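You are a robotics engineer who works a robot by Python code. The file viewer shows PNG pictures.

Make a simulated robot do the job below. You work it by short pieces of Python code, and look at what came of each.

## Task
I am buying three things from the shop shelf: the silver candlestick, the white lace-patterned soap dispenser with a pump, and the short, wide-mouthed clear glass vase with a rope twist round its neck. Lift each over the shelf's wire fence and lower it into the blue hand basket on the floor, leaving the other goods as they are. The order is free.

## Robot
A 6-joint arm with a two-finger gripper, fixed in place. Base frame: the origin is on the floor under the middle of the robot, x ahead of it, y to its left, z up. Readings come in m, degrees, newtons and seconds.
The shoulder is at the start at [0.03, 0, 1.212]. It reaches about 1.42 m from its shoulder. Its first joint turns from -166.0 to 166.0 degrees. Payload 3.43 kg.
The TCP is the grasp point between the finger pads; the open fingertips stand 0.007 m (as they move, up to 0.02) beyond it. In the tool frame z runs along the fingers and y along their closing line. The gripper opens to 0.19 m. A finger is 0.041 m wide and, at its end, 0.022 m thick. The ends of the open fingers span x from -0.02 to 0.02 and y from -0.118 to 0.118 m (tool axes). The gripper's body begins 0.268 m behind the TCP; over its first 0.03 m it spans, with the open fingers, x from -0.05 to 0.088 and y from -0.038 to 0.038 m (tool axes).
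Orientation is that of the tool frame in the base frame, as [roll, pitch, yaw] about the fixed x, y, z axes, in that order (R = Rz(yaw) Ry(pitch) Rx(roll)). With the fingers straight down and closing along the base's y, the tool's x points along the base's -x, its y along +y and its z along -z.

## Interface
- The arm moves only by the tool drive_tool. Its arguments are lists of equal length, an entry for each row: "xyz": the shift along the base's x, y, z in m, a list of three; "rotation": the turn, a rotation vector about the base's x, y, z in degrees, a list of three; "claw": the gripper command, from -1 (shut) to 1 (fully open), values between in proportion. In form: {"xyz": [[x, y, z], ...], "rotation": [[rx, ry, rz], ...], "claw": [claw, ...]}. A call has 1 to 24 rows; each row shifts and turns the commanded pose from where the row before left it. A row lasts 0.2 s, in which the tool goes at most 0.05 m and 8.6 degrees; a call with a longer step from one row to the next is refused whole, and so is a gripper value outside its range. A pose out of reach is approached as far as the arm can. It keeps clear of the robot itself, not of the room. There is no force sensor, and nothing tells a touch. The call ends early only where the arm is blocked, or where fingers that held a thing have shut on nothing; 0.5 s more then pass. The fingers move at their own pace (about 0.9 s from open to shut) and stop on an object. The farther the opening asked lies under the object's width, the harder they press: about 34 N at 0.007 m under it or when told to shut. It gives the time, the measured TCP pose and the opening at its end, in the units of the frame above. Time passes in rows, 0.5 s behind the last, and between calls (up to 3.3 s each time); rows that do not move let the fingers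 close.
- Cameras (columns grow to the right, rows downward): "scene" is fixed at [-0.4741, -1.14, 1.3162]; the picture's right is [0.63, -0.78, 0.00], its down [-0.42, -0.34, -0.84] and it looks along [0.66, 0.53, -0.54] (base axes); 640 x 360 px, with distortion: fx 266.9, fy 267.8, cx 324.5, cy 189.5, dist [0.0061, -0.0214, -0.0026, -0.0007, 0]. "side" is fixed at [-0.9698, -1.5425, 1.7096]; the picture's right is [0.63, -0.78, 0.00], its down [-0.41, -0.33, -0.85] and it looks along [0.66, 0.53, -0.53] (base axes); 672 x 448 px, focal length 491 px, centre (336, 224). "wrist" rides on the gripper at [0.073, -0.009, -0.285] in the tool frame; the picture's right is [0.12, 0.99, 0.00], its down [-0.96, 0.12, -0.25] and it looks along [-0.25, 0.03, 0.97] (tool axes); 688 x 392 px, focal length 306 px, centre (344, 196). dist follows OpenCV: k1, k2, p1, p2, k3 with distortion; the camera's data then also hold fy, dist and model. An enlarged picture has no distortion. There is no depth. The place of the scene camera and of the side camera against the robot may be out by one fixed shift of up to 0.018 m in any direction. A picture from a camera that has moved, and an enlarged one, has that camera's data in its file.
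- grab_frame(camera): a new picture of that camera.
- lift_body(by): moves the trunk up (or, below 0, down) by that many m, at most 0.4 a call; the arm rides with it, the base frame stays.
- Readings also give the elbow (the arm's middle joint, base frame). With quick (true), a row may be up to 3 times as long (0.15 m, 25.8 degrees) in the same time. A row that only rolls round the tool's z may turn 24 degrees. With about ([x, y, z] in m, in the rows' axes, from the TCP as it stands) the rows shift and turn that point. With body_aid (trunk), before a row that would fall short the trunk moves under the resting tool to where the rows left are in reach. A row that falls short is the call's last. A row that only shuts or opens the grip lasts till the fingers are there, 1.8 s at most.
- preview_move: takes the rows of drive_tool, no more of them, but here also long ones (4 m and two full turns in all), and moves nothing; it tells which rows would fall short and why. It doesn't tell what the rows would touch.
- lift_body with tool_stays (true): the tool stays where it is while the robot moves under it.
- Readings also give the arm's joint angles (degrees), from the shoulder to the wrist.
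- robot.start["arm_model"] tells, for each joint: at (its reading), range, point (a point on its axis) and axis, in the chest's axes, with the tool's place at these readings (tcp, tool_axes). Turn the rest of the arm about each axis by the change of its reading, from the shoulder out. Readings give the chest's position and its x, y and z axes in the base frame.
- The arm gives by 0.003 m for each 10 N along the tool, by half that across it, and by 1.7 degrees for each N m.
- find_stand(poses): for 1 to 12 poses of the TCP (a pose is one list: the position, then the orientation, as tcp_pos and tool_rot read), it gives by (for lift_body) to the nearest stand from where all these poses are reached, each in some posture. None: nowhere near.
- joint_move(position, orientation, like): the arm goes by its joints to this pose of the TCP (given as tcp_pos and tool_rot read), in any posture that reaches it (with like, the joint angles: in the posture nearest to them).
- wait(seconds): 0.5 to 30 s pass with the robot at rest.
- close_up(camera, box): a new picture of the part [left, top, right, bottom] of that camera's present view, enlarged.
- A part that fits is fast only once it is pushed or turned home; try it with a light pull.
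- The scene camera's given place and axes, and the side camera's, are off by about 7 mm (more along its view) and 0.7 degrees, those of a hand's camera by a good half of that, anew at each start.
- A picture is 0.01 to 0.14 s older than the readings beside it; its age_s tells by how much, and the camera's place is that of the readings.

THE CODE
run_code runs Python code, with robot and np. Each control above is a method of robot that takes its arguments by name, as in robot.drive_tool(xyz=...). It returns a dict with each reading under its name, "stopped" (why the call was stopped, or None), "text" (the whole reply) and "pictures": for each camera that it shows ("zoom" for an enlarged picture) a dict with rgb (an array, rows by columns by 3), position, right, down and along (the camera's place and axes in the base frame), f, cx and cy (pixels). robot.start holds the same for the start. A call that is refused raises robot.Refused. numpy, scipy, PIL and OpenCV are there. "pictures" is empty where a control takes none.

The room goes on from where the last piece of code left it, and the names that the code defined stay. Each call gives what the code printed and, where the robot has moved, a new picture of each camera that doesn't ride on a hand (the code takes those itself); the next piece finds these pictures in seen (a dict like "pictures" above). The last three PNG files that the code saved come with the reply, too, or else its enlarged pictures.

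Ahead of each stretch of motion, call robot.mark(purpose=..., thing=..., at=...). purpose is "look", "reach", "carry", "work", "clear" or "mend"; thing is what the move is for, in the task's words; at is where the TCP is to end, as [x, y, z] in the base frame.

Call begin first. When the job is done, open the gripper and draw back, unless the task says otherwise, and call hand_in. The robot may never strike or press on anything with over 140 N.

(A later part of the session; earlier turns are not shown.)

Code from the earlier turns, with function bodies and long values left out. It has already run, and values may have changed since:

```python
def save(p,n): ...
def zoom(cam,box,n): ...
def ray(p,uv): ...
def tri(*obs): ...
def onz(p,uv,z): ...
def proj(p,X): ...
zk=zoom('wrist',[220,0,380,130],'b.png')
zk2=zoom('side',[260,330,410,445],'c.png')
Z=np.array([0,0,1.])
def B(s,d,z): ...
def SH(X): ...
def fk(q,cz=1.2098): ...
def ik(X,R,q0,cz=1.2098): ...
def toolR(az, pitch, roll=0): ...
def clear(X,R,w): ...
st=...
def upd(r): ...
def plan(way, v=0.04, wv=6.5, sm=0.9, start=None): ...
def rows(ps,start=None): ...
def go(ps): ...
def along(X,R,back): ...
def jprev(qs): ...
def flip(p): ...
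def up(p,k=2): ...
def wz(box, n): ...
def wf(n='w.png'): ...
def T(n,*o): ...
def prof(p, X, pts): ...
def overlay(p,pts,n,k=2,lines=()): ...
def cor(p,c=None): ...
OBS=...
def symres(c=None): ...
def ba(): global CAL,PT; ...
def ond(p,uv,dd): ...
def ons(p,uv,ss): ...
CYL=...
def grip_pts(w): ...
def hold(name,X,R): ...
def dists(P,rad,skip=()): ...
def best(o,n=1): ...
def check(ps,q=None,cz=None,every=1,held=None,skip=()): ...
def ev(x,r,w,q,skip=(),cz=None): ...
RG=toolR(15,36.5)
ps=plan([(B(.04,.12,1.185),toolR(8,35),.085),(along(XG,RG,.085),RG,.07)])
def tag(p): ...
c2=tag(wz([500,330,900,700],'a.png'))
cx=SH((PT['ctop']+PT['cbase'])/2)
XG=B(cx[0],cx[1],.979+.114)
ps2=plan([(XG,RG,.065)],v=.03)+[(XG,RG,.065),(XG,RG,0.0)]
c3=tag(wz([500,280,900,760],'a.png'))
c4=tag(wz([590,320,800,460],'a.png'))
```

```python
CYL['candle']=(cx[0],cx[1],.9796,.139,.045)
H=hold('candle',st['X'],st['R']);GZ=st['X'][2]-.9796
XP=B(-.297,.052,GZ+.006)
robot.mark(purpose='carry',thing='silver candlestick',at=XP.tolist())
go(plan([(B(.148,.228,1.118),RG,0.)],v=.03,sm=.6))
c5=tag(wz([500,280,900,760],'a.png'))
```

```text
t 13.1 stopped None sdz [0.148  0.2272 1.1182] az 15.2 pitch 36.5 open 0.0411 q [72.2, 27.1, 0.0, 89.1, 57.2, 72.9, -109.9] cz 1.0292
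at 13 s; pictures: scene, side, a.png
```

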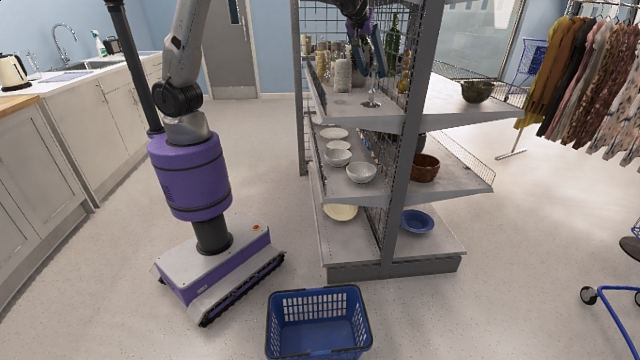

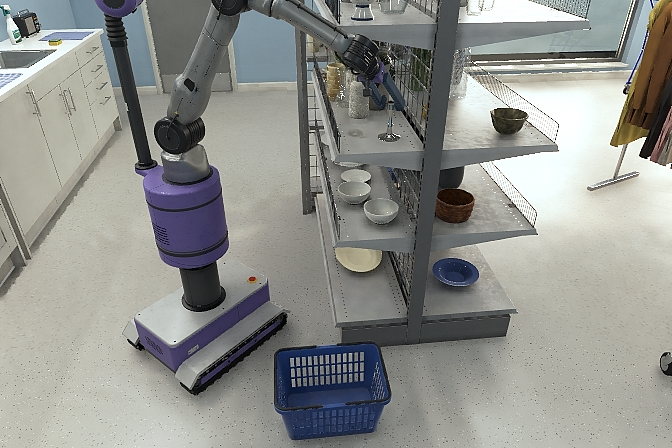

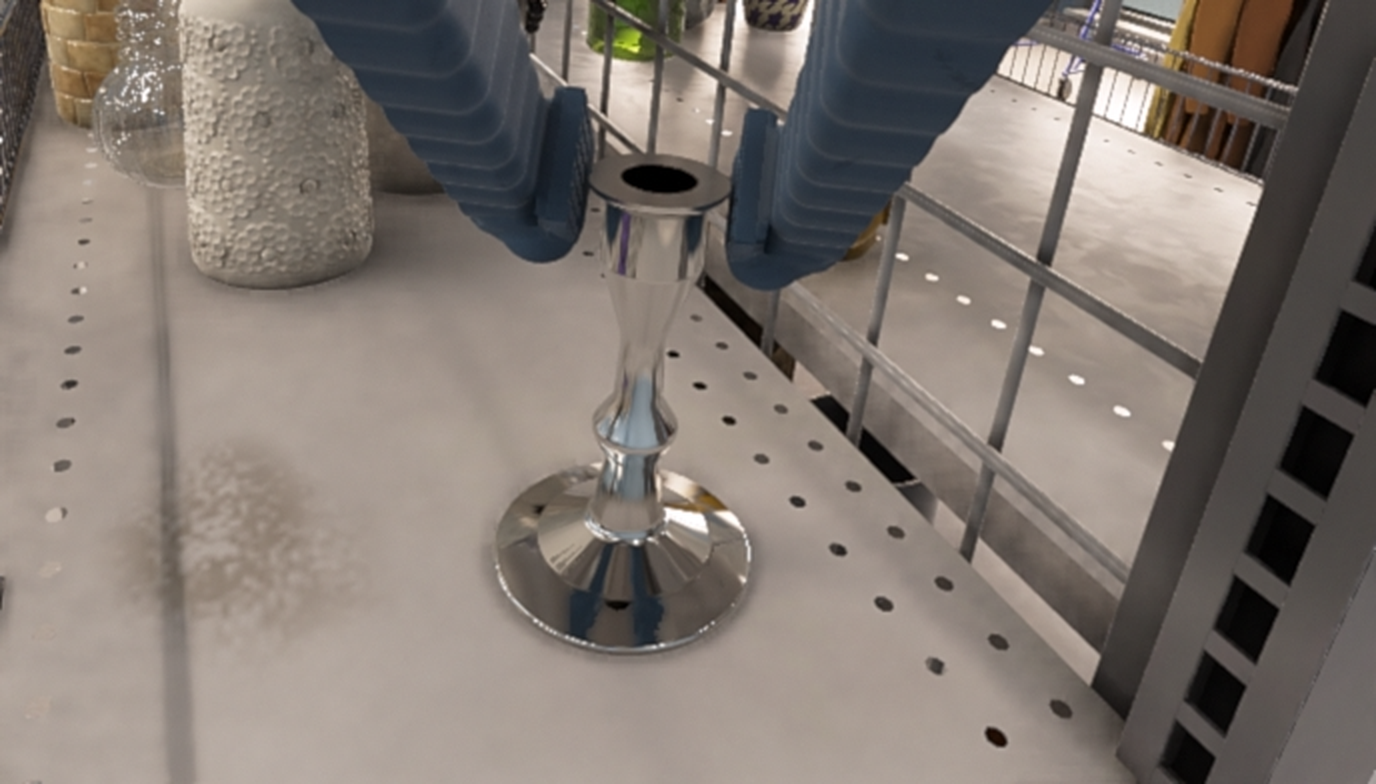

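```python
s8=zoom('side',[340,70,440,150],'b.png');s8['cam']=1;s8['Rt']=np.eye(3)
s9=zoom('scene',[335,55,415,115],'c.png');s9['cam']=2;s9['Rt']=np.eye(3)
c6=tag(wz([590,320,800,460],'a.png'))
print(SH(onz(cor(c5),(623,552),.9806)),SH(onz(cor(c5),(660,179),1.1194)))
print(rows(plan([(B(.148,.228,1.14),RG,0.)],v=.03,sm=.6))['claw'])
```

```text
[0.1459 0.2271 0.9806] [0.1464 0.2272 1.1194]
[-1.0, -1.0, -1.0]
at 13 s; pictures: b.png, c.png, a.png
```

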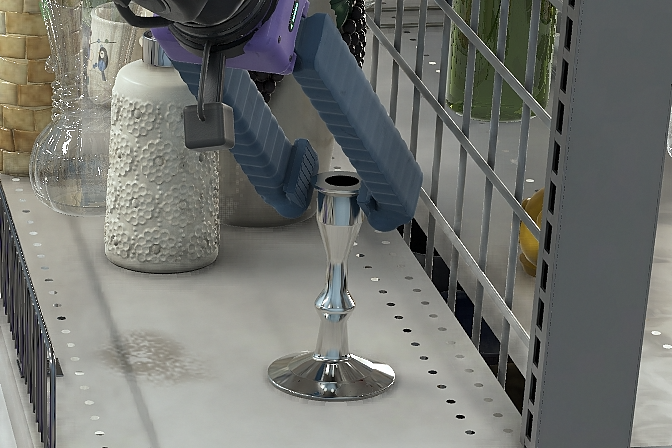

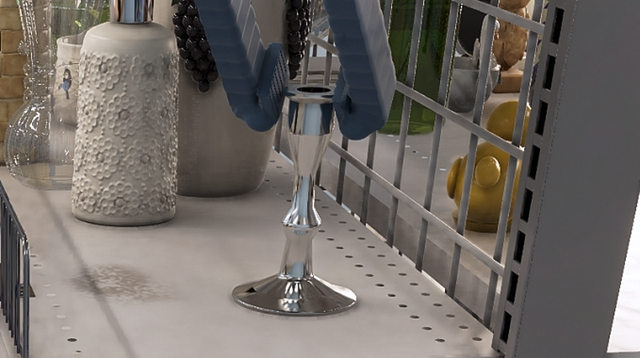

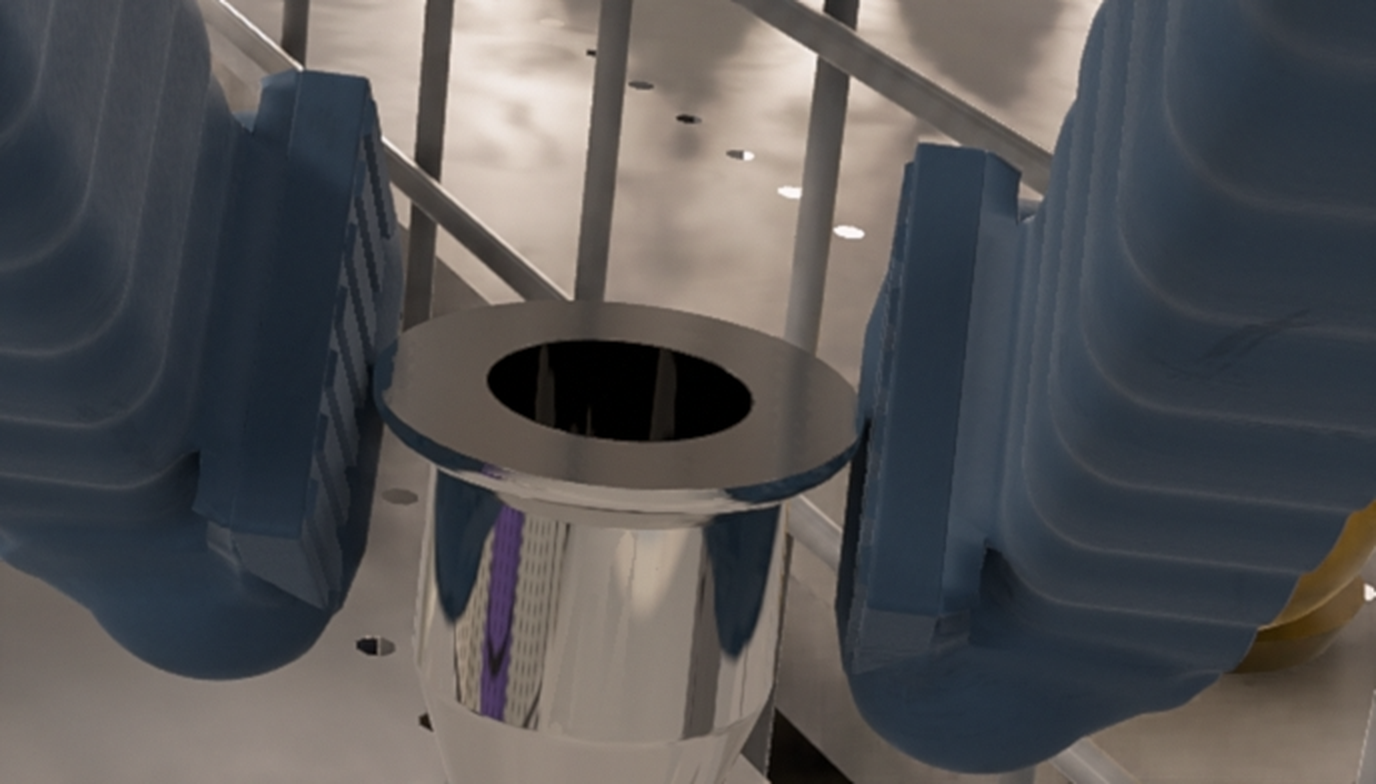

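```python
CYL['candle']=(.1462,.2272,.9796,.139,.045)
RG=toolR(15,38.5);XG=B(.1462,.2272,.9796+.103)
ps=[(st['X'],st['R'],.058)];ps+=plan([(XG,RG,.058)],v=.03,sm=.6,start=ps[0]);ps+=[(XG,RG,.058),(XG,RG,0.),(XG,RG,0.)]
check(ps,skip=['candle'])
robot.mark(purpose='mend',thing='silver candlestick',at=XG.tolist())
go(ps)
c7=tag(wz([560,290,830,470],'a.png'))
s8=zoom('side',[340,70,440,150],'b.png')
```

```text
0 [0.148 0.227 1.118] w0.058 [  72   27   89   57   73 -110] dq0   br2 0.032 back 0.035 
1 [0.148 0.227 1.115] w0.058 [  72   27   90   57   72 -110] dq0   br2 0.033 back 0.035 
2 [0.147 0.227 1.1  ] w0.058 [  72   28   90   57   71 -111] dq1   back 0.034 b4 0.039 
3 [0.146 0.227 1.086] w0.058 [  72   28   91   56   70 -112] dq1   back 0.034 b4 0.036 
4 [0.146 0.227 1.083] w0.058 [  72   28   91   56   70 -112] dq0   back 0.034 b4 0.035 
5 [0.146 0.227 1.083] w0.058 [  72   28   91   56   70 -112] dq0   back 0.034 b4 0.035 
6 [0.146 0.227 1.083] w0.000 [  72   28   91   56   70 -112] dq0   b4 0.035 br2 0.050 
7 [0.146 0.227 1.083] w0.000 [  72   28   91   56   70 -112] dq0   b4 0.035 br2 0.050 
t 15.9 stopped None sdz [0.1474 0.2274 1.0829] az 15.1 pitch 38.5 open 0.0385 q [71.6, 28.1, 0.0, 90.8, 56.3, 70.2, -111.8] cz 1.0292
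at 16 s; pictures: scene, side, a.png, b.png
```

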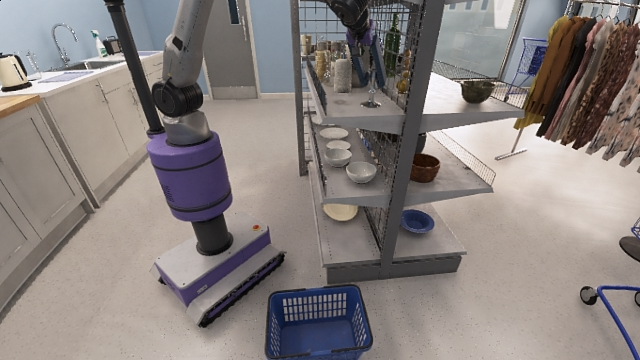

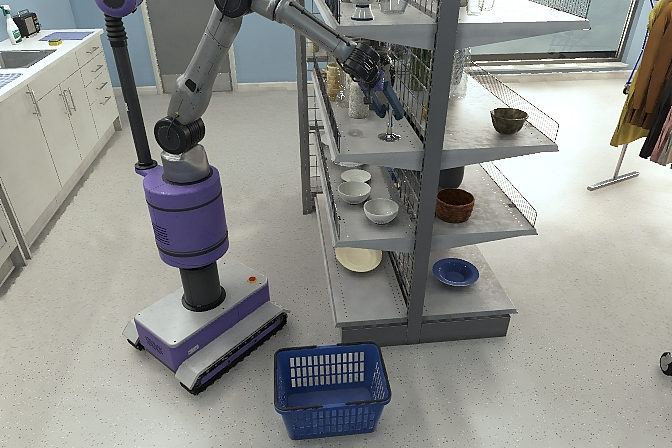

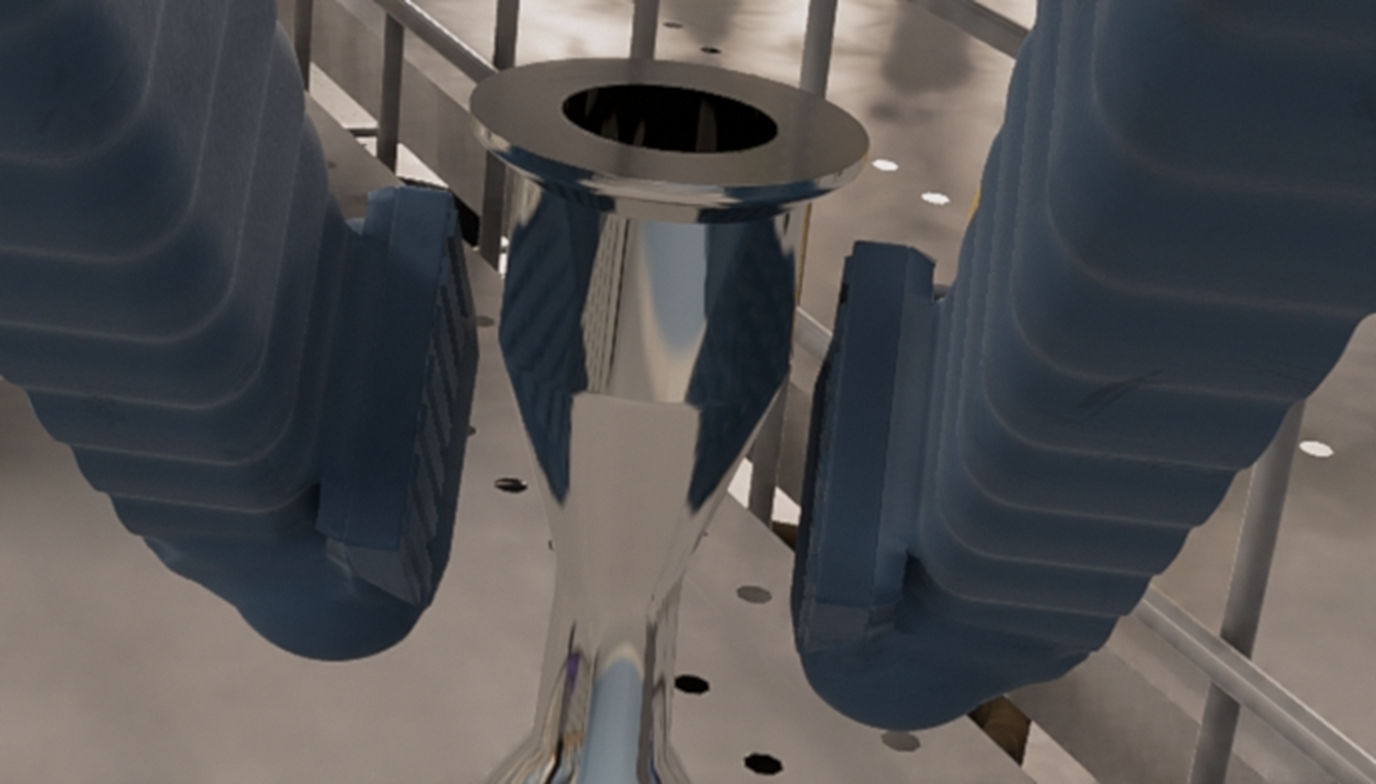

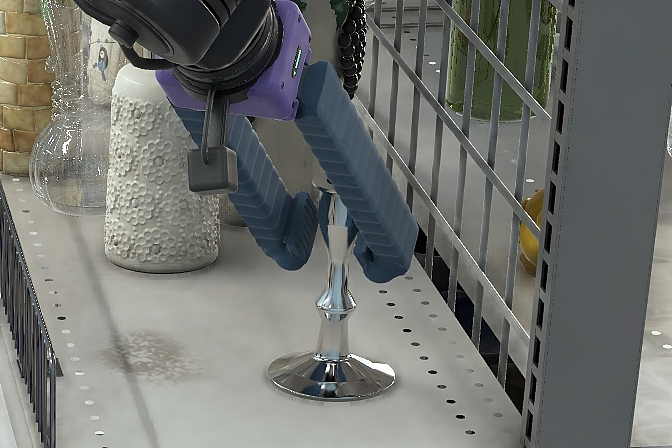

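```python
H=hold('candle',st['X'],st['R']);GZ=st['X'][2]-.9796
XP=B(-.297,.052,GZ+.006)
robot.mark(purpose='carry',thing='silver candlestick',at=XP.tolist())
r=go(plan([(B(.143,.223,1.10),RG,0.)],v=.012,sm=.6));print(r['text'])
c8=tag(wz([560,290,830,470],'a.png'))
s8=zoom('side',[340,70,440,150],'b.png')
```

```text
t 17.3 stopped None sdz [0.1405 0.2232 1.1011] az 14.9 pitch 38.5 open 0.0385 q [72.2, 27.1, 0.0, 90.2, 55.7, 71.3, -110.3] cz 1.0292
time: 17.3
tcp_pos: [0.5592, -0.5865, 1.1011]
tool_rot: [179.8, 51.5, -165.4]
opening: 0.0385
joint angles: [72.2, 27.1, 0.0, 90.2, 55.7, 71.3, -110.3]
elbow: [0.1211, -0.2839, 1.5197]
joints allow a turn about the tool's z of: [280.0, -60.0]
trunk travel left (down, up): [-0.004, 0.436]
chest position: [0.0001, -0.0006, 1.0292]
chest axes: [[1.0, 0.0, -0.0005], [0.0, 1.0, 0.0004], [0.0005, -0.0004, 1.0]]
at 17 s; pictures: scene, side, a.png, b.png
```

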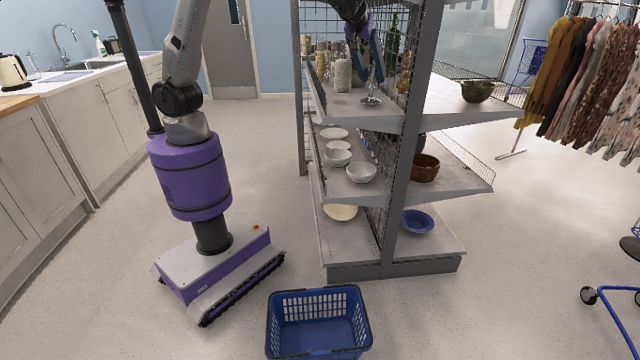

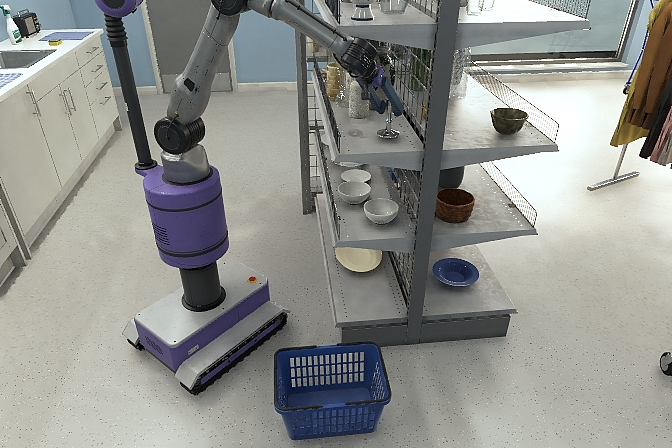

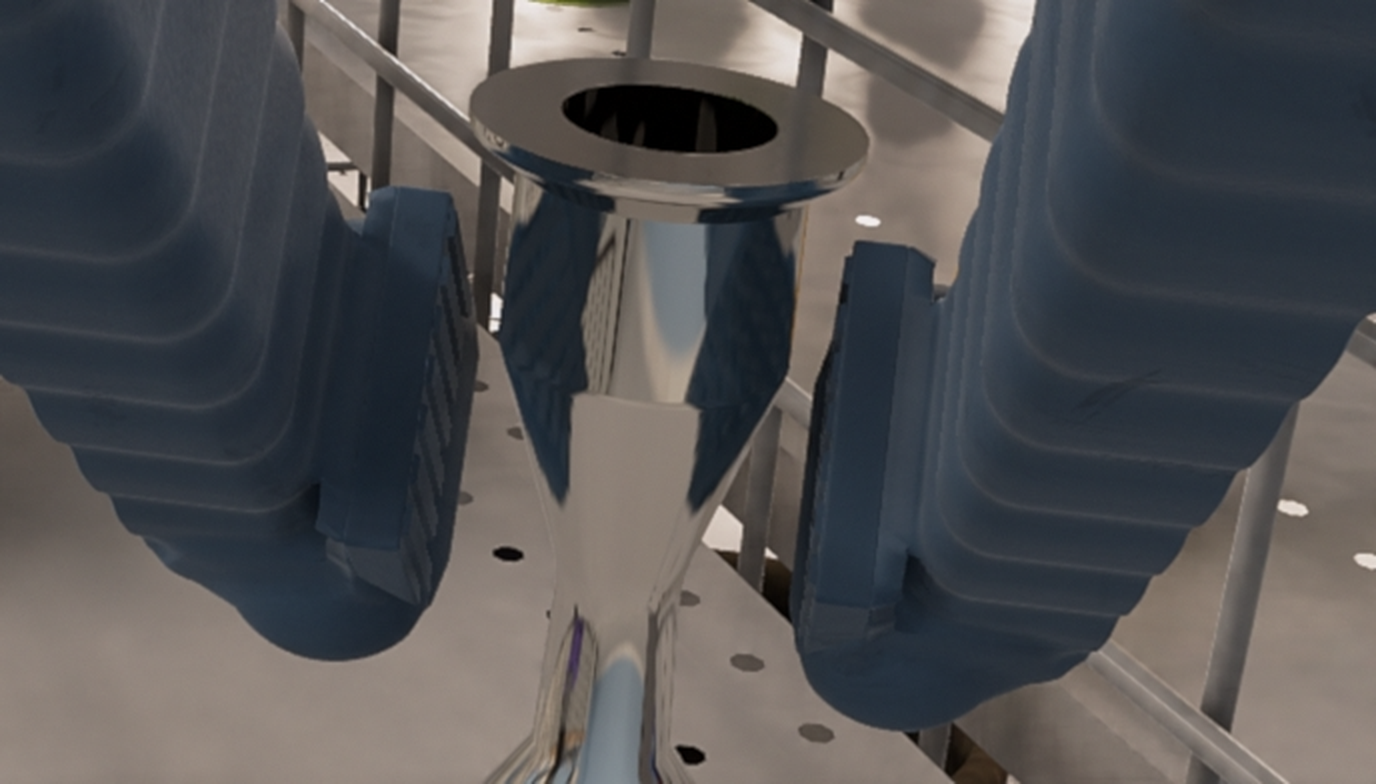

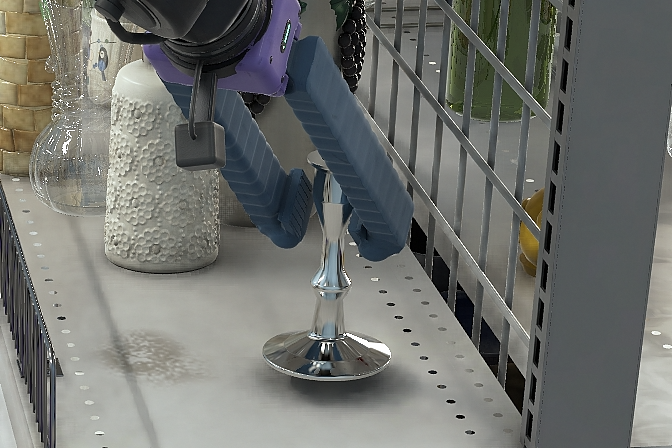

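```python
RP=toolR(-21,40)
way=[(B(.125,.205,1.135),RG,0.),(B(.098,.125,1.195),toolR(17,37),0.),(B(.083,-.01,1.2),toolR(12,37.5),0.),(B(.03,-.075,1.198),toolR(3,38.5),0.),(B(-.15,-.08,1.15),toolR(-15,38.5),0.),(B(-.29,-.0,.9),toolR(-21,38.5),0.,1.2),(B(-.299,.045,.39),RP,0.,1.2)]
ps3=plan(way,v=.036,wv=5,sm=1.2);q=check([(a,b,.04) for a,b,c in ps3],held=H,skip=['candle'])
print(robot.preview_move(**rows(ps3[1::2]))['text'])
```

```text
0 [0.139 0.222 1.103] w0.040 [  72   27   90   56   71 -110] dq0   br2 0.039 b4 0.043 | held back 0.056
1 [0.135 0.216 1.113] w0.040 [  73   26   90   55   72 -110] dq1   br2 0.036 br1 0.040 | held back 0.062
2 [0.127 0.201 1.131] w0.040 [  74   25   90   55   74 -109] dq2   br2 0.032 br1 0.034 | held back 0.076
3 [0.117 0.179 1.153] w0.040 [  76   23   90   54   77 -109] dq3   br1 0.026 br2 0.036 | held back 0.098
4 [0.107 0.151 1.173] w0.040 [  78   21   91   53   80 -110] dq3   br1 0.023 b4 0.032 | held f3 0.084
5 [0.1   0.121 1.188] w0.040 [  80   19   93   53   82 -111] dq2   b4 0.032 br1 0.035 | held f3 0.059
6 [0.094 0.088 1.195] w0.040 [  82   16   96   53   83 -112] dq3   b4 0.035 br1 0.056 | held f3 0.040
7 [0.09  0.053 1.198] w0.040 [  85   13  100   52   83 -114] dq4   b4 0.049 br1 0.070 | held f3 0.036
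8 [0.084 0.018 1.199] w0.040 [  88   10  104   52   83 -115] dq4   b4 0.071 br1 0.087 | held f3 0.038
9 [ 0.072 -0.015  1.199] w0.040 [  91    7  107   51   84 -116] dq3   b4 0.096 br1 0.111 | held f3 0.039
10 [ 0.053 -0.043  1.198] w0.040 [  95    5  110   51   84 -117] dq4   f3 0.115 b4 0.118 | held f3 0.040
11 [ 0.028 -0.063  1.195] w0.040 [  99    4  112   50   84 -117] dq4   f3 0.118 b4 0.141 | held f3 0.046
12 [-0.003 -0.074  1.189] w0.040 [ 103    4  112   50   83 -118] dq3   f3 0.125 b4 0.166 | held f3 0.051
13 [-0.036 -0.077  1.18 ] w0.040 [ 105    5  112   51   82 -118] dq3   f3 0.135 b3 0.189 | held f3 0.061
14 [-0.071 -0.078  1.171] w0.040 [ 108    6  112   51   80 -118] dq2   f3 0.147 b3 0.191 | held f3 0.080
15 [-0.105 -0.078  1.161] w0.040 [ 110    8  111   52   79 -119] dq2   f3 0.156 b3 0.193 | held f3 0.104
16 [-0.136 -0.076  1.145] w0.040 [ 111   10  111   53   77 -119] dq2   f3 0.160 b3 0.193 | held f3 0.129
17 [-0.163 -0.07   1.121] w0.040 [ 112   12  111   54   75 -121] dq3   f3 0.161 b3 0.189 | held f3 0.149
18 [-0.185 -0.06   1.088] w0.040 [ 112   15  112   55   72 -123] dq3   f3 0.163 b3 0.183 | held f3 0.166
19 [-0.205 -0.049  1.052] w0.040 [ 112   19  112   57   69 -126] dq4   f3 0.174 b3 0.180 | held f3 0.184
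20 [-0.225 -0.037  1.015] w0.040 [ 112   23  111   58   67 -128] dq4   b3 0.185 f3 0.190 | held f3 0.210
21 [-0.246 -0.025  0.979] w0.040 [ 111   26  111   60   64 -131] dq4   b3 0.200 f3 0.208 | held f3 0.240
22 [-0.265 -0.014  0.943] w0.040 [ 111   30  110   62   62 -133] dq4   b3 0.220 f3 0.228 | held f3 0.258
23 [-0.28  -0.005  0.905] w0.040 [ 111   34  109   64   60 -136] dq4   b3 0.238 f3 0.250 | held f3 0.275
24 [-0.289  0.002  0.864] w0.040 [ 111   38  108   66   59 -139] dq4   b3 0.255 f3 0.272 | held b2 0.284
25 [-0.291  0.007  0.822] w0.040 [ 110   41  109   68   57 -143] dq4   b3 0.273 f3 0.294 | held b2 0.269
26 [-0.292  0.011  0.779] w0.040 [ 110   45  109   71   55 -147] dq4   b2 0.284 b3 0.294 | held b2 0.259
27 [-0.293  0.014  0.736] w0.040 [ 110   49  108   73   54 -151] dq4   b2 0.269 b3 0.316 | held b2 0.256
28 [-0.294  0.018  0.694] w0.040 [ 109   52  107   76   53 -154] dq4   b2 0.257 b3 0.339 | held b2 0.257
29 [-0.294  0.022  0.651] w0.040 [ 109   56  106   78   52 -157] dq4   b2 0.250 b3 0.363 | held b2 0.258
30 [-0.295  0.026  0.608] w0.040 [ 109   60  104   80   52 -160] dq4   b2 0.250 kL2 0.342 | held b2 0.259
31 [-0.296  0.03   0.565] w0.040 [ 108   64  102   81   51 -162] dq4   b2 0.251 kL2 0.300 | held kL2 0.225
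32 [-0.297  0.033  0.522] w0.040 [ 108   69   99   83   51 -164] dq4   b2 0.251 kL2 0.258 | held kL2 0.183
33 [-0.297  0.037  0.479] w0.040 [ 108   73   96   84   51 -166] dq4   kL2 0.216 kF 0.222 | held kL2 0.142
34 [-0.298  0.041  0.438] w0.040 [ 108   77   93   85   50 -167] dq4   kL2 0.176 kF 0.183 | held kF 0.104
35 [-0.299  0.043  0.408] w0.040 [ 107   79   91   85   50 -167] dq3   kL2 0.148 kF 0.154 | held kF 0.076
36 [-0.299  0.045  0.393] w0.040 [ 107   81   89   85   50 -167] dq1   kL2 0.133 kF 0.140 | held kF 0.063
37 [-0.299  0.045  0.39 ] w0.040 [ 107   81   89   85   50 -167] dq0   kL2 0.130 kF 0.137 | held kF 0.060
every row is in reach
at 17 s; pictures: scene, side
```

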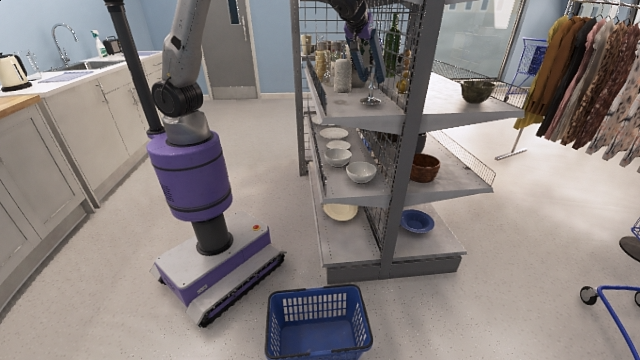

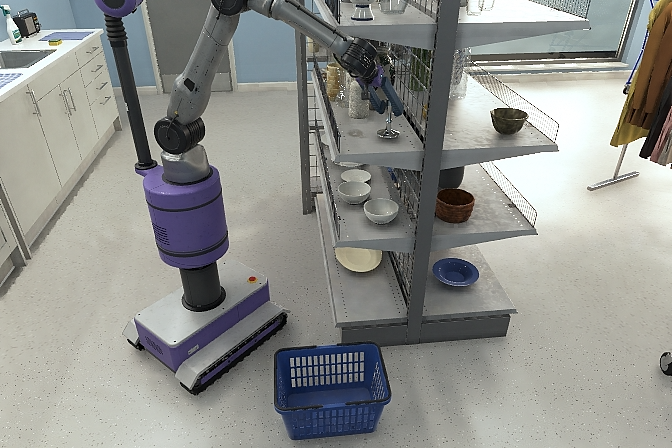

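```python
pa=plan(way[:5]+[(B(-.23,-.035,1.01),toolR(-19,38.5),0.,1.2)],v=.036,wv=5,sm=1.2);print(len(pa))
r=go(pa)
c9=tag(wz([560,290,830,470],'a.png'))
if not r['stopped'] and abs(r['opening']-.0385)<.0012:
    pb=plan([(B(-.285,.0,.86),toolR(-21,38.5),0.),(B(-.299,.045,.39),RP,0.)],v=.043,sm=1.2);print(len(pb))
    r=go(pb)
    W3=tag(wf('w.png'))
    k3=zoom('side',[200,230,450,448],'b.png')
```

```text
24
t 22.4 stopped None sdz [-0.2283 -0.0383  1.0113] az -18.8 pitch 38.1 open 0.0385 q [111.9, 22.7, 0.0, 112.0, 59.3, 66.0, -129.0] cz 1.0292
19
t 26.7 stopped None sdz [-0.2973  0.0486  0.39  ] az -21.3 pitch 40.3 open 0.0385 q [106.9, 80.9, 0.0, 89.6, 86.2, 49.7, -167.5] cz 1.0292
at 27 s; pictures: scene, side, a.png, w.png, b.png
```

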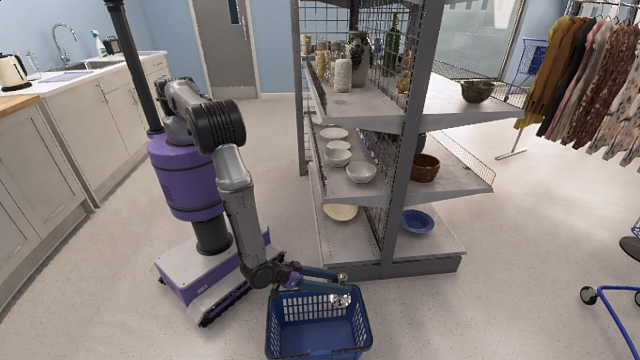

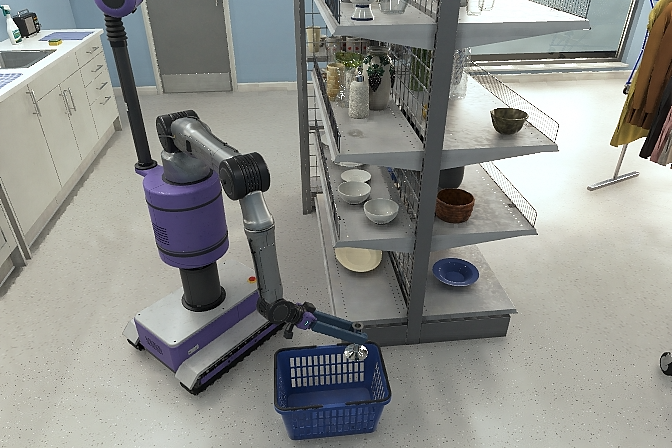

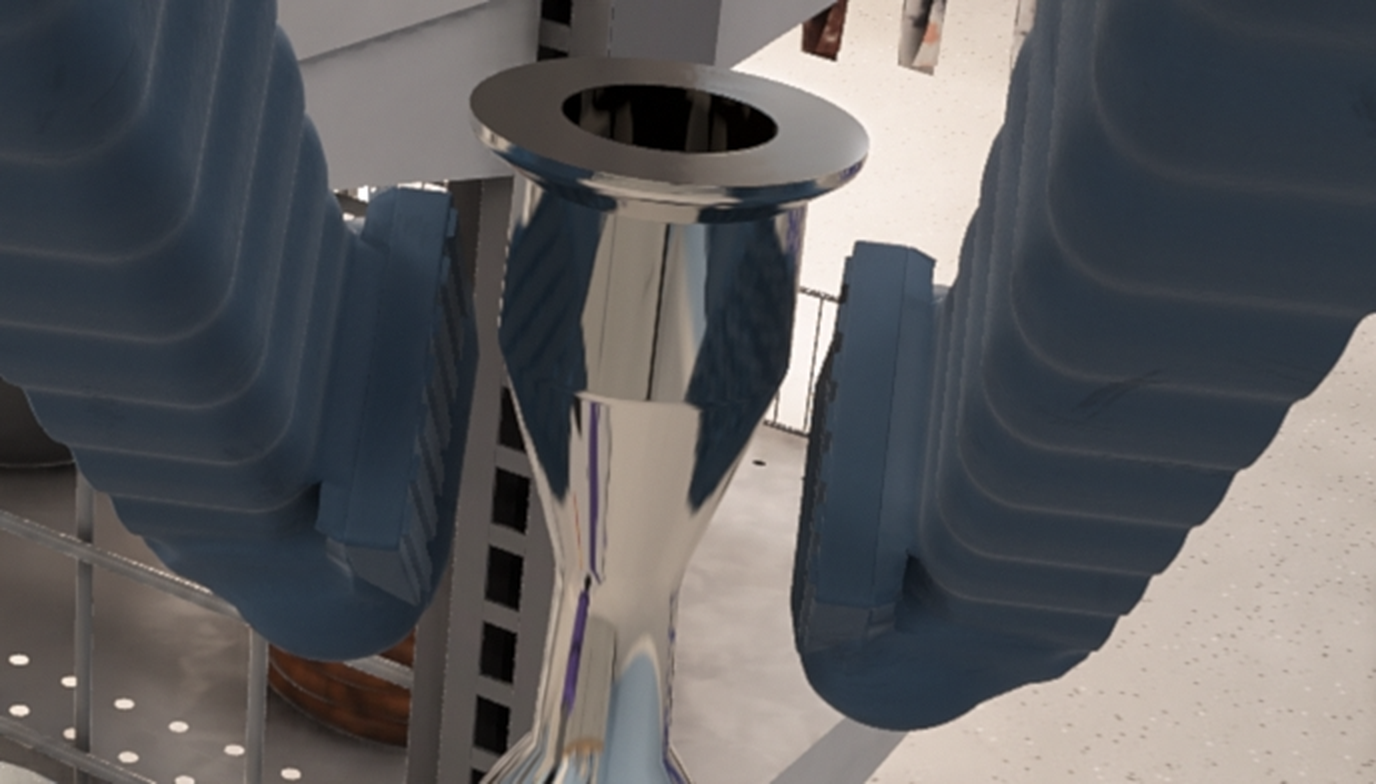

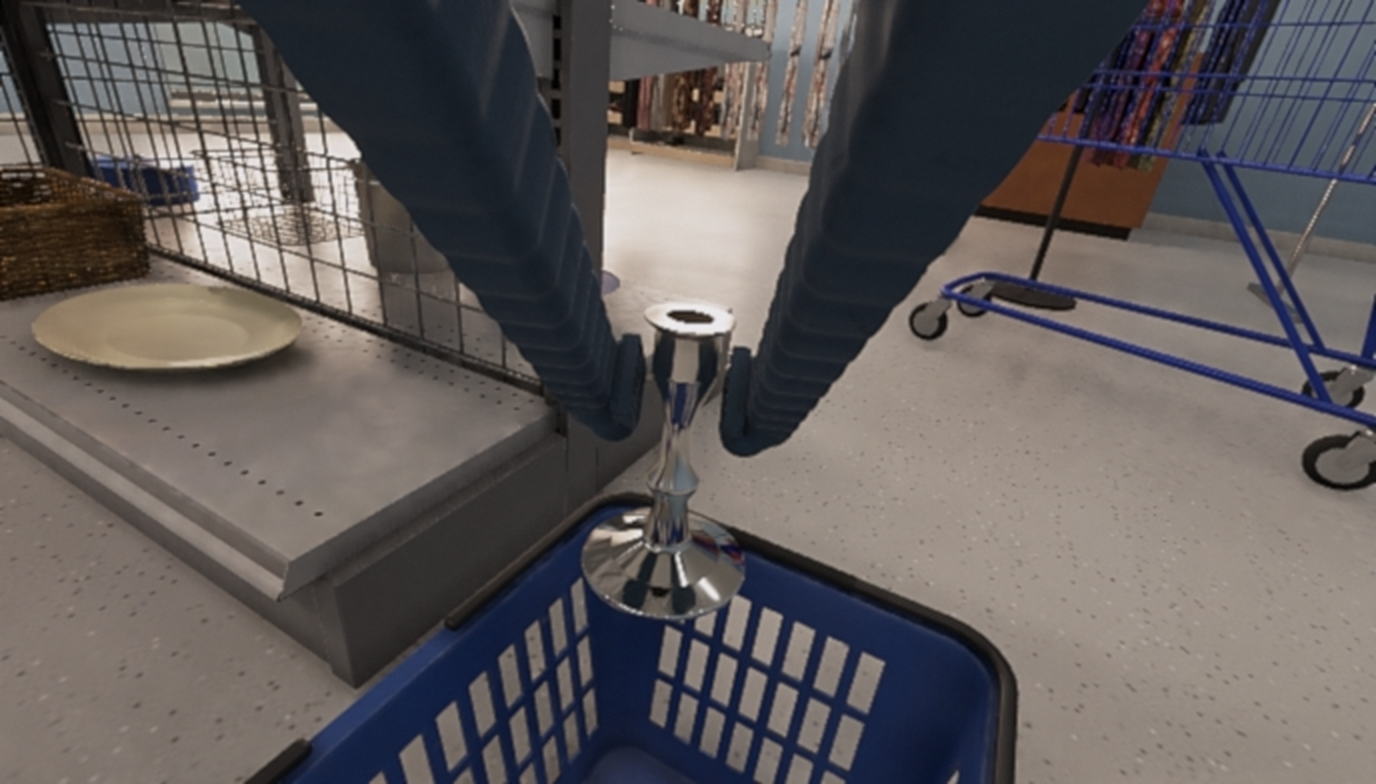

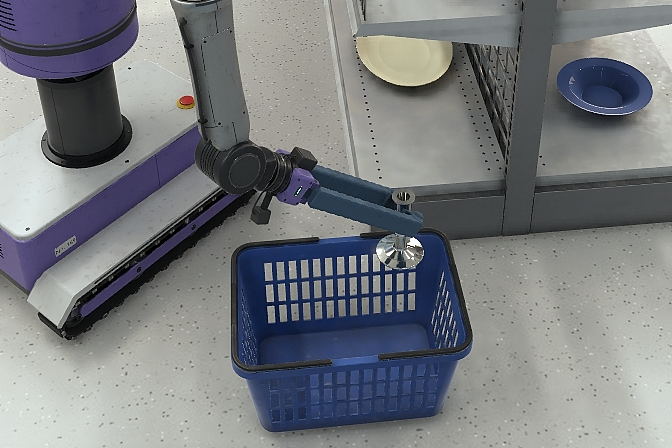

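```python
def tagf(p,c): p['cam']=c;p['Rt']=np.eye(3);return p
tagf(k3,1)
print(proj(cor(W3),PT['k3']),proj(cor(W3),PT['k4']))
OBS['k3'].append((W3,(452,621)));OBS['k4'].append((W3,(303,747)))
OBS['bcorner']=[(W3,(356,688)),(zk2,(362,52))]
ba()
print('far rim outer',[SH(onz(cor(W3),uv,.236))[:2] for uv in[(780,540),(940,610),(1016,760),(540,545)]])
print('far rim inner',[SH(onz(cor(W3),uv,.228))[:2] for uv in[(780,560),(930,628),(1000,760),(545,558)]])
print('floor',[SH(onz(cor(W3),uv,.006))[:2] for uv in[(590,772),(625,746),(690,778)]])
k4=tagf(zoom('side',[255,285,405,445],'b.png'),1)
def rr(s0,s1,d0,d1,r,z):
    P=[]
    for (cs,cd,a0) in[(s1-r,d1-r,0),(s0+r,d1-r,90),(s0+r,d0+r,180),(s1-r,d0+r,270)]:
        for a in np.radians(np.linspace(a0,a0+90,6)):P.append(B(cs+r*np.cos(a),cd+r*np.sin(a),z))
    return P+P[:1]
L=[rr(-.475,-.207,-.257,.14,.04,.232),rr(-.453,-.229,-.231,.115,.035,.006)]
cam=[st['X']+st['R']@np.array([x,y,z]) for x in(.093,) for y in(-.038,.02) for z in(-.275,-.325)]
overlay(cor(k4),cam+[st['X']],'b.png',lines=L)
overlay(cor(zk),[],'c.png',lines=L)
```

```text
[447.7407 625.5299] [310.3008 747.6266]
cost 61.387215628196756 [ 0.0013  0.0018 -0.0018]
[[  0.6433  -2.5423   1.6615   0.1025  -0.1299  -0.1864]
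 [  0.0564  -2.202   12.2719  -0.3592   0.609   -0.2184]
 [ -0.5307 -15.1066  -6.6525  -0.5463   0.341   -0.3481]]
cbase [0.1614 0.2362 0.9789] [0.0002, 0.0005, 0.0005, 0.0005, 0.0005]
ctop [0.1609 0.2353 1.1181] [0.0005, 0.0003, 0.0007, 0.0003, 0.0006]
upcorner [ 0.0068 -0.0091  1.3899] [0.0007, 0.001, 0.0008]
locorner [ 0.0089 -0.0058  0.9473] [0.0013, 0.0025, 0.0013, 0.0003]
h1 [0.0426 0.0536 0.9783] [0.0009, 0.0002, 0.0008]
h2 [0.0699 0.0533 0.9783] [0.0003, 0.0002, 0.0003]
h3 [0.0964 0.0531 0.9783] [0.0004, 0.0007, 0.0006]
h5 [0.124  0.0533 0.9782] [0.0002, 0.0006, 0.0007]
bk [0.0696 0.3008 0.9782] [0.0004, 0.0009, 0.0006, 0.0005]
bk0 [0.0425 0.3007 0.9782] [0.0006, 0.0005, 0.0005, 0.0007]
weave [0.6515 0.0735 1.1345] [0.0025, 0.0005, 0.003]
k1 [-0.4865 -0.0167  0.2317] [0.0024, 0.0024]
k2 [-0.4884 -0.1025  0.2317] [0.0011, 0.0011]
k3 [-0.1968 -0.0164  0.2324] [0.0013, 0.0033, 0.0034]
k4 [-0.1984 -0.1024  0.2323] [0.001, 0.0031, 0.0032]
estop [ 0.2615 -0.3729  0.2392] [0.0017, 0.0024, 0.0011]
bcorner [-0.0211  0.0197  0.0247] [0.0102, 0.0102]
far rim outer [array([-0.3315,  0.1605]), array([-0.4431,  0.1553]), array([-0.4909,  0.0695]), array([-0.1965,  0.0605])]
far rim inner [array([-0.3369,  0.1498]), array([-0.4405,  0.1449]), array([-0.4857,  0.0724]), array([-0.2016,  0.0595])]
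floor [array([-0.2354,  0.0736]), array([-0.2475,  0.1076]), array([-0.3087,  0.1129])]
at 27 s; pictures: b.png, c.png
```

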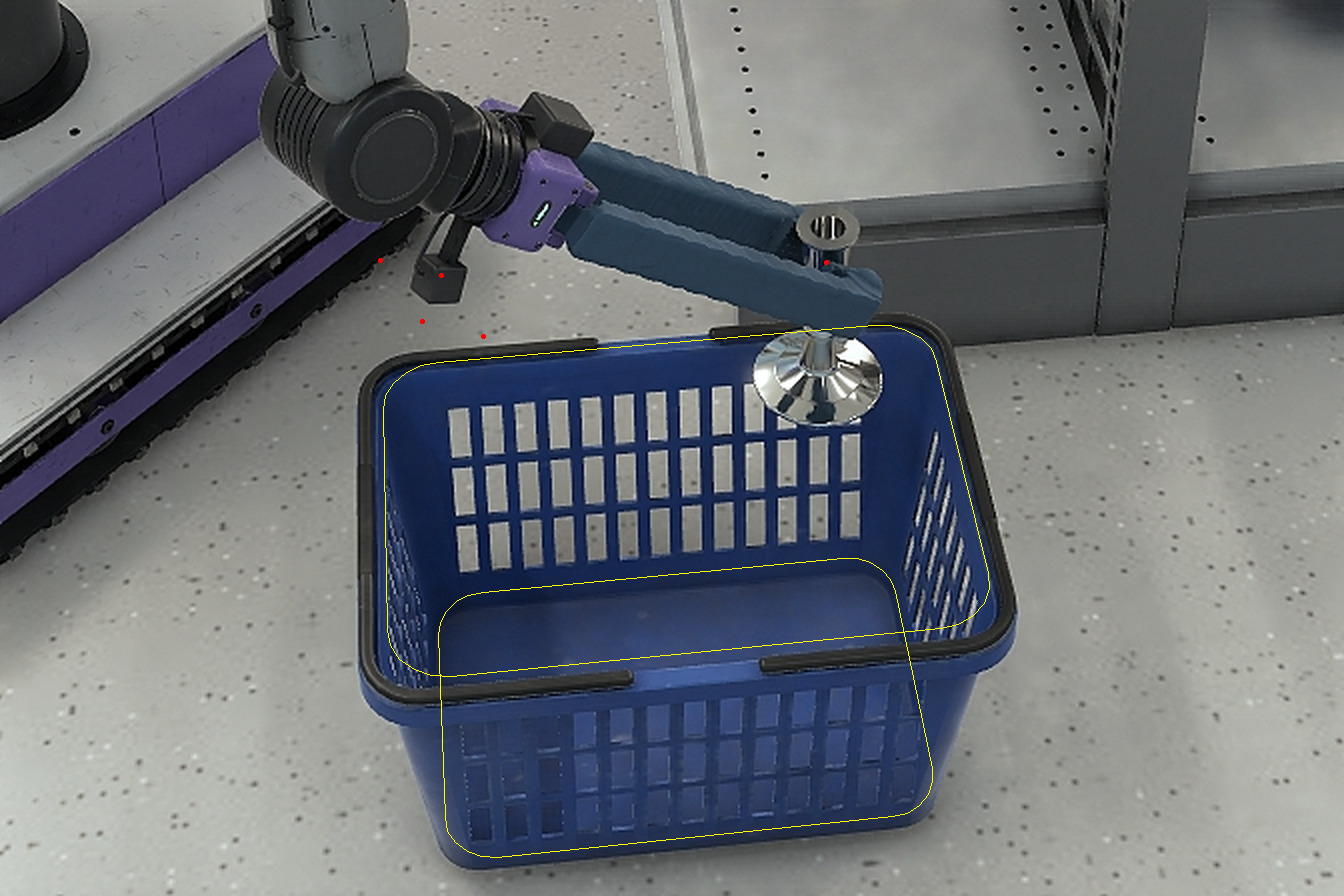

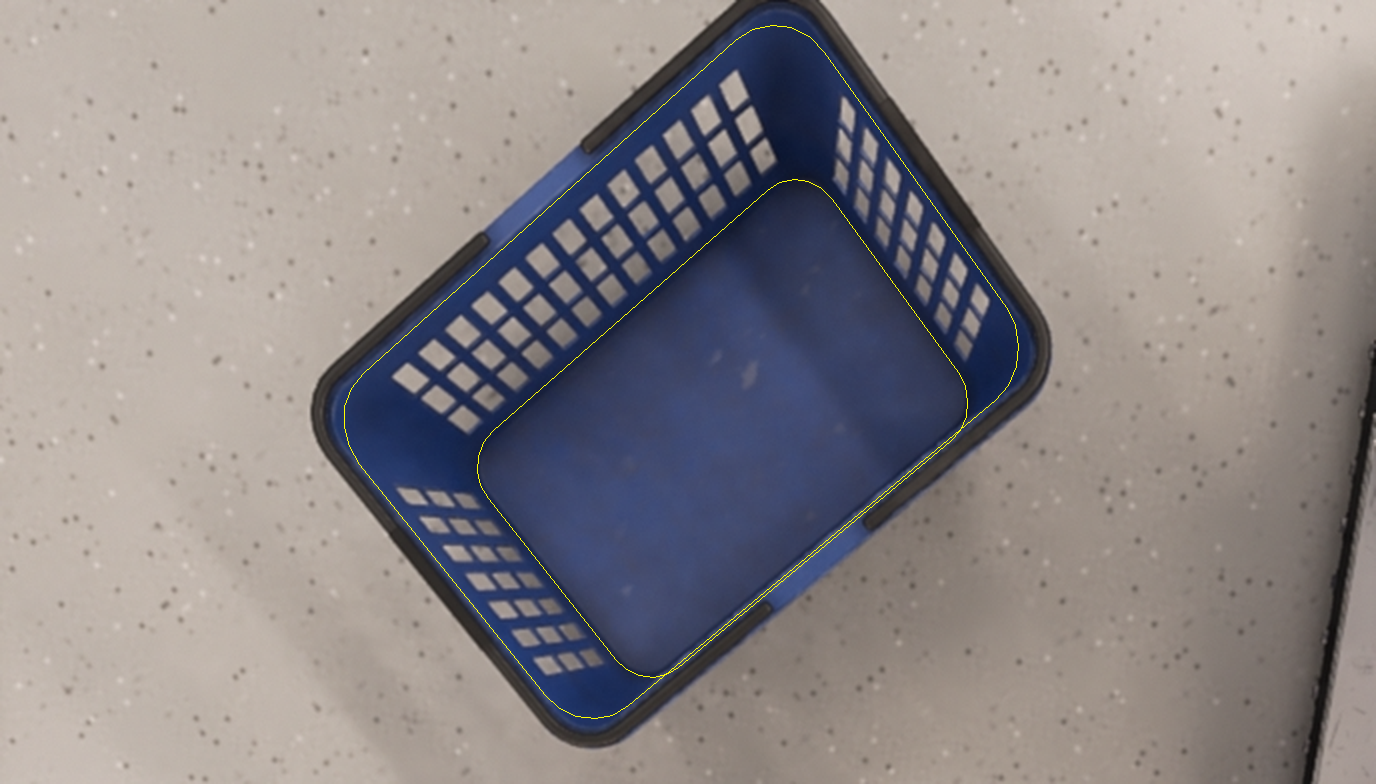

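```python
del OBS['bcorner'];ba()
RP=toolR(-22,38.7);XP=B(-.293,.05,GZ+.005)
ps=plan([(XP+Z*.03,RP,0.),(XP,RP,0.,.3)],v=.036,sm=1.0);check([(a,b,.05) for a,b,c in ps],held=H,skip=['candle'],every=2)
pv=robot.preview_move(**rows(ps))['text'];print(pv)
c9=tag(wz([500,280,900,760],'c.png'))
if 'every row' in pv:
    robot.mark(purpose='carry',thing='silver candlestick',at=XP.tolist())
    go(ps)
    c10=tag(wz([500,280,900,760],'a.png'))
    k5=tagf(zoom('scene',[250,270,400,360],'b.png'),2)
```

```text
cost 18.30749943041424 [ 0.0013  0.0018 -0.0017]
[[ -0.6102  -2.2248   2.5935   0.1512  -0.1227  -0.2089]
 [ -2.2893  -0.9307  -3.782   -0.1411   0.1384  -0.2669]
 [  2.8198 -12.0837  -9.2581  -0.458    0.2314  -0.404 ]]
cbase [0.1611 0.2359 0.9807] [0.0002, 0.0009, 0.0002, 0.0005, 0.0007]
ctop [0.1606 0.2351 1.1193] [0.0003, 0.0002, 0.0009, 0.0002, 0.0004]
upcorner [ 0.0072 -0.0089  1.39  ] [0.0007, 0.0009, 0.0004]
locorner [ 0.0092 -0.0051  0.9486] [0.0012, 0.0024, 0.0013, 0.0005]
h1 [0.0428 0.054  0.9798] [0.0007, 0.0001, 0.0007]
h2 [0.0699 0.0537 0.9798] [0.0002, 0.0002, 0.0002]
h3 [0.0963 0.0534 0.9798] [0.0003, 0.0007, 0.0007]
h5 [0.1238 0.0536 0.9798] [0.0001, 0.0007, 0.0008]
bk [0.0698 0.3005 0.9798] [0.0002, 0.0007, 0.0005, 0.0004]
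bk0 [0.0428 0.3004 0.9798] [0.0004, 0.0005, 0.0004, 0.0004]
weave [0.6516 0.0746 1.1361] [0.0003, 0.0003, 0.0005]
k1 [-0.484  -0.0152  0.2353] [0.0021, 0.0021]
k2 [-0.486  -0.1006  0.2354] [0.0015, 0.0015]
k3 [-0.1969 -0.0156  0.2354] [0.0012, 0.0006, 0.0016]
k4 [-0.1986 -0.1013  0.2354] [0.001, 0.0027, 0.002]
estop [ 0.2587 -0.3687  0.2491] [0.0011, 0.0016, 0.0005]
0 [-0.297  0.049  0.386] w0.050 [ 107   81   89   86   50 -167] dq1   kL2 0.125 kF 0.131 | held kF 0.055
2 [-0.296  0.049  0.34 ] w0.050 [ 107   86   85   87   50 -168] dq3   kL2 0.081 kF 0.091 | held kF 0.036
4 [-0.295  0.049  0.268] w0.050 [ 107   94   76   87   50 -167] dq4   kL2 0.035 kF 0.045 | held kF 0.035
6 [-0.294  0.05   0.196] w0.050 [ 107  102   66   85   51 -165] dq5   kL2 0.025 kF 0.031 | held kL 0.031
8 [-0.293  0.05   0.138] w0.050 [ 107  109   56   83   52 -161] dq5   kL 0.021 kL2 0.024 | held kL 0.030
10 [-0.293  0.05   0.114] w0.050 [ 107  112   50   81   52 -158] dq2   kN 0.012 kL 0.017 | held kL 0.030
12 [-0.293  0.05   0.108] w0.050 [ 107  113   49   81   52 -157] dq0   kN 0.011 kL 0.017 | held kL 0.030
every row is in reach
t 29.3 stopped None sdz [-0.293   0.0479  0.1073] az -22.3 pitch 38.5 open 0.0385 q [107.3, 113.2, 0.0, 49.5, 81.1, 52.1, -158.0] cz 1.0292
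at 29 s; pictures: scene, side, c.png, a.png, b.png
```

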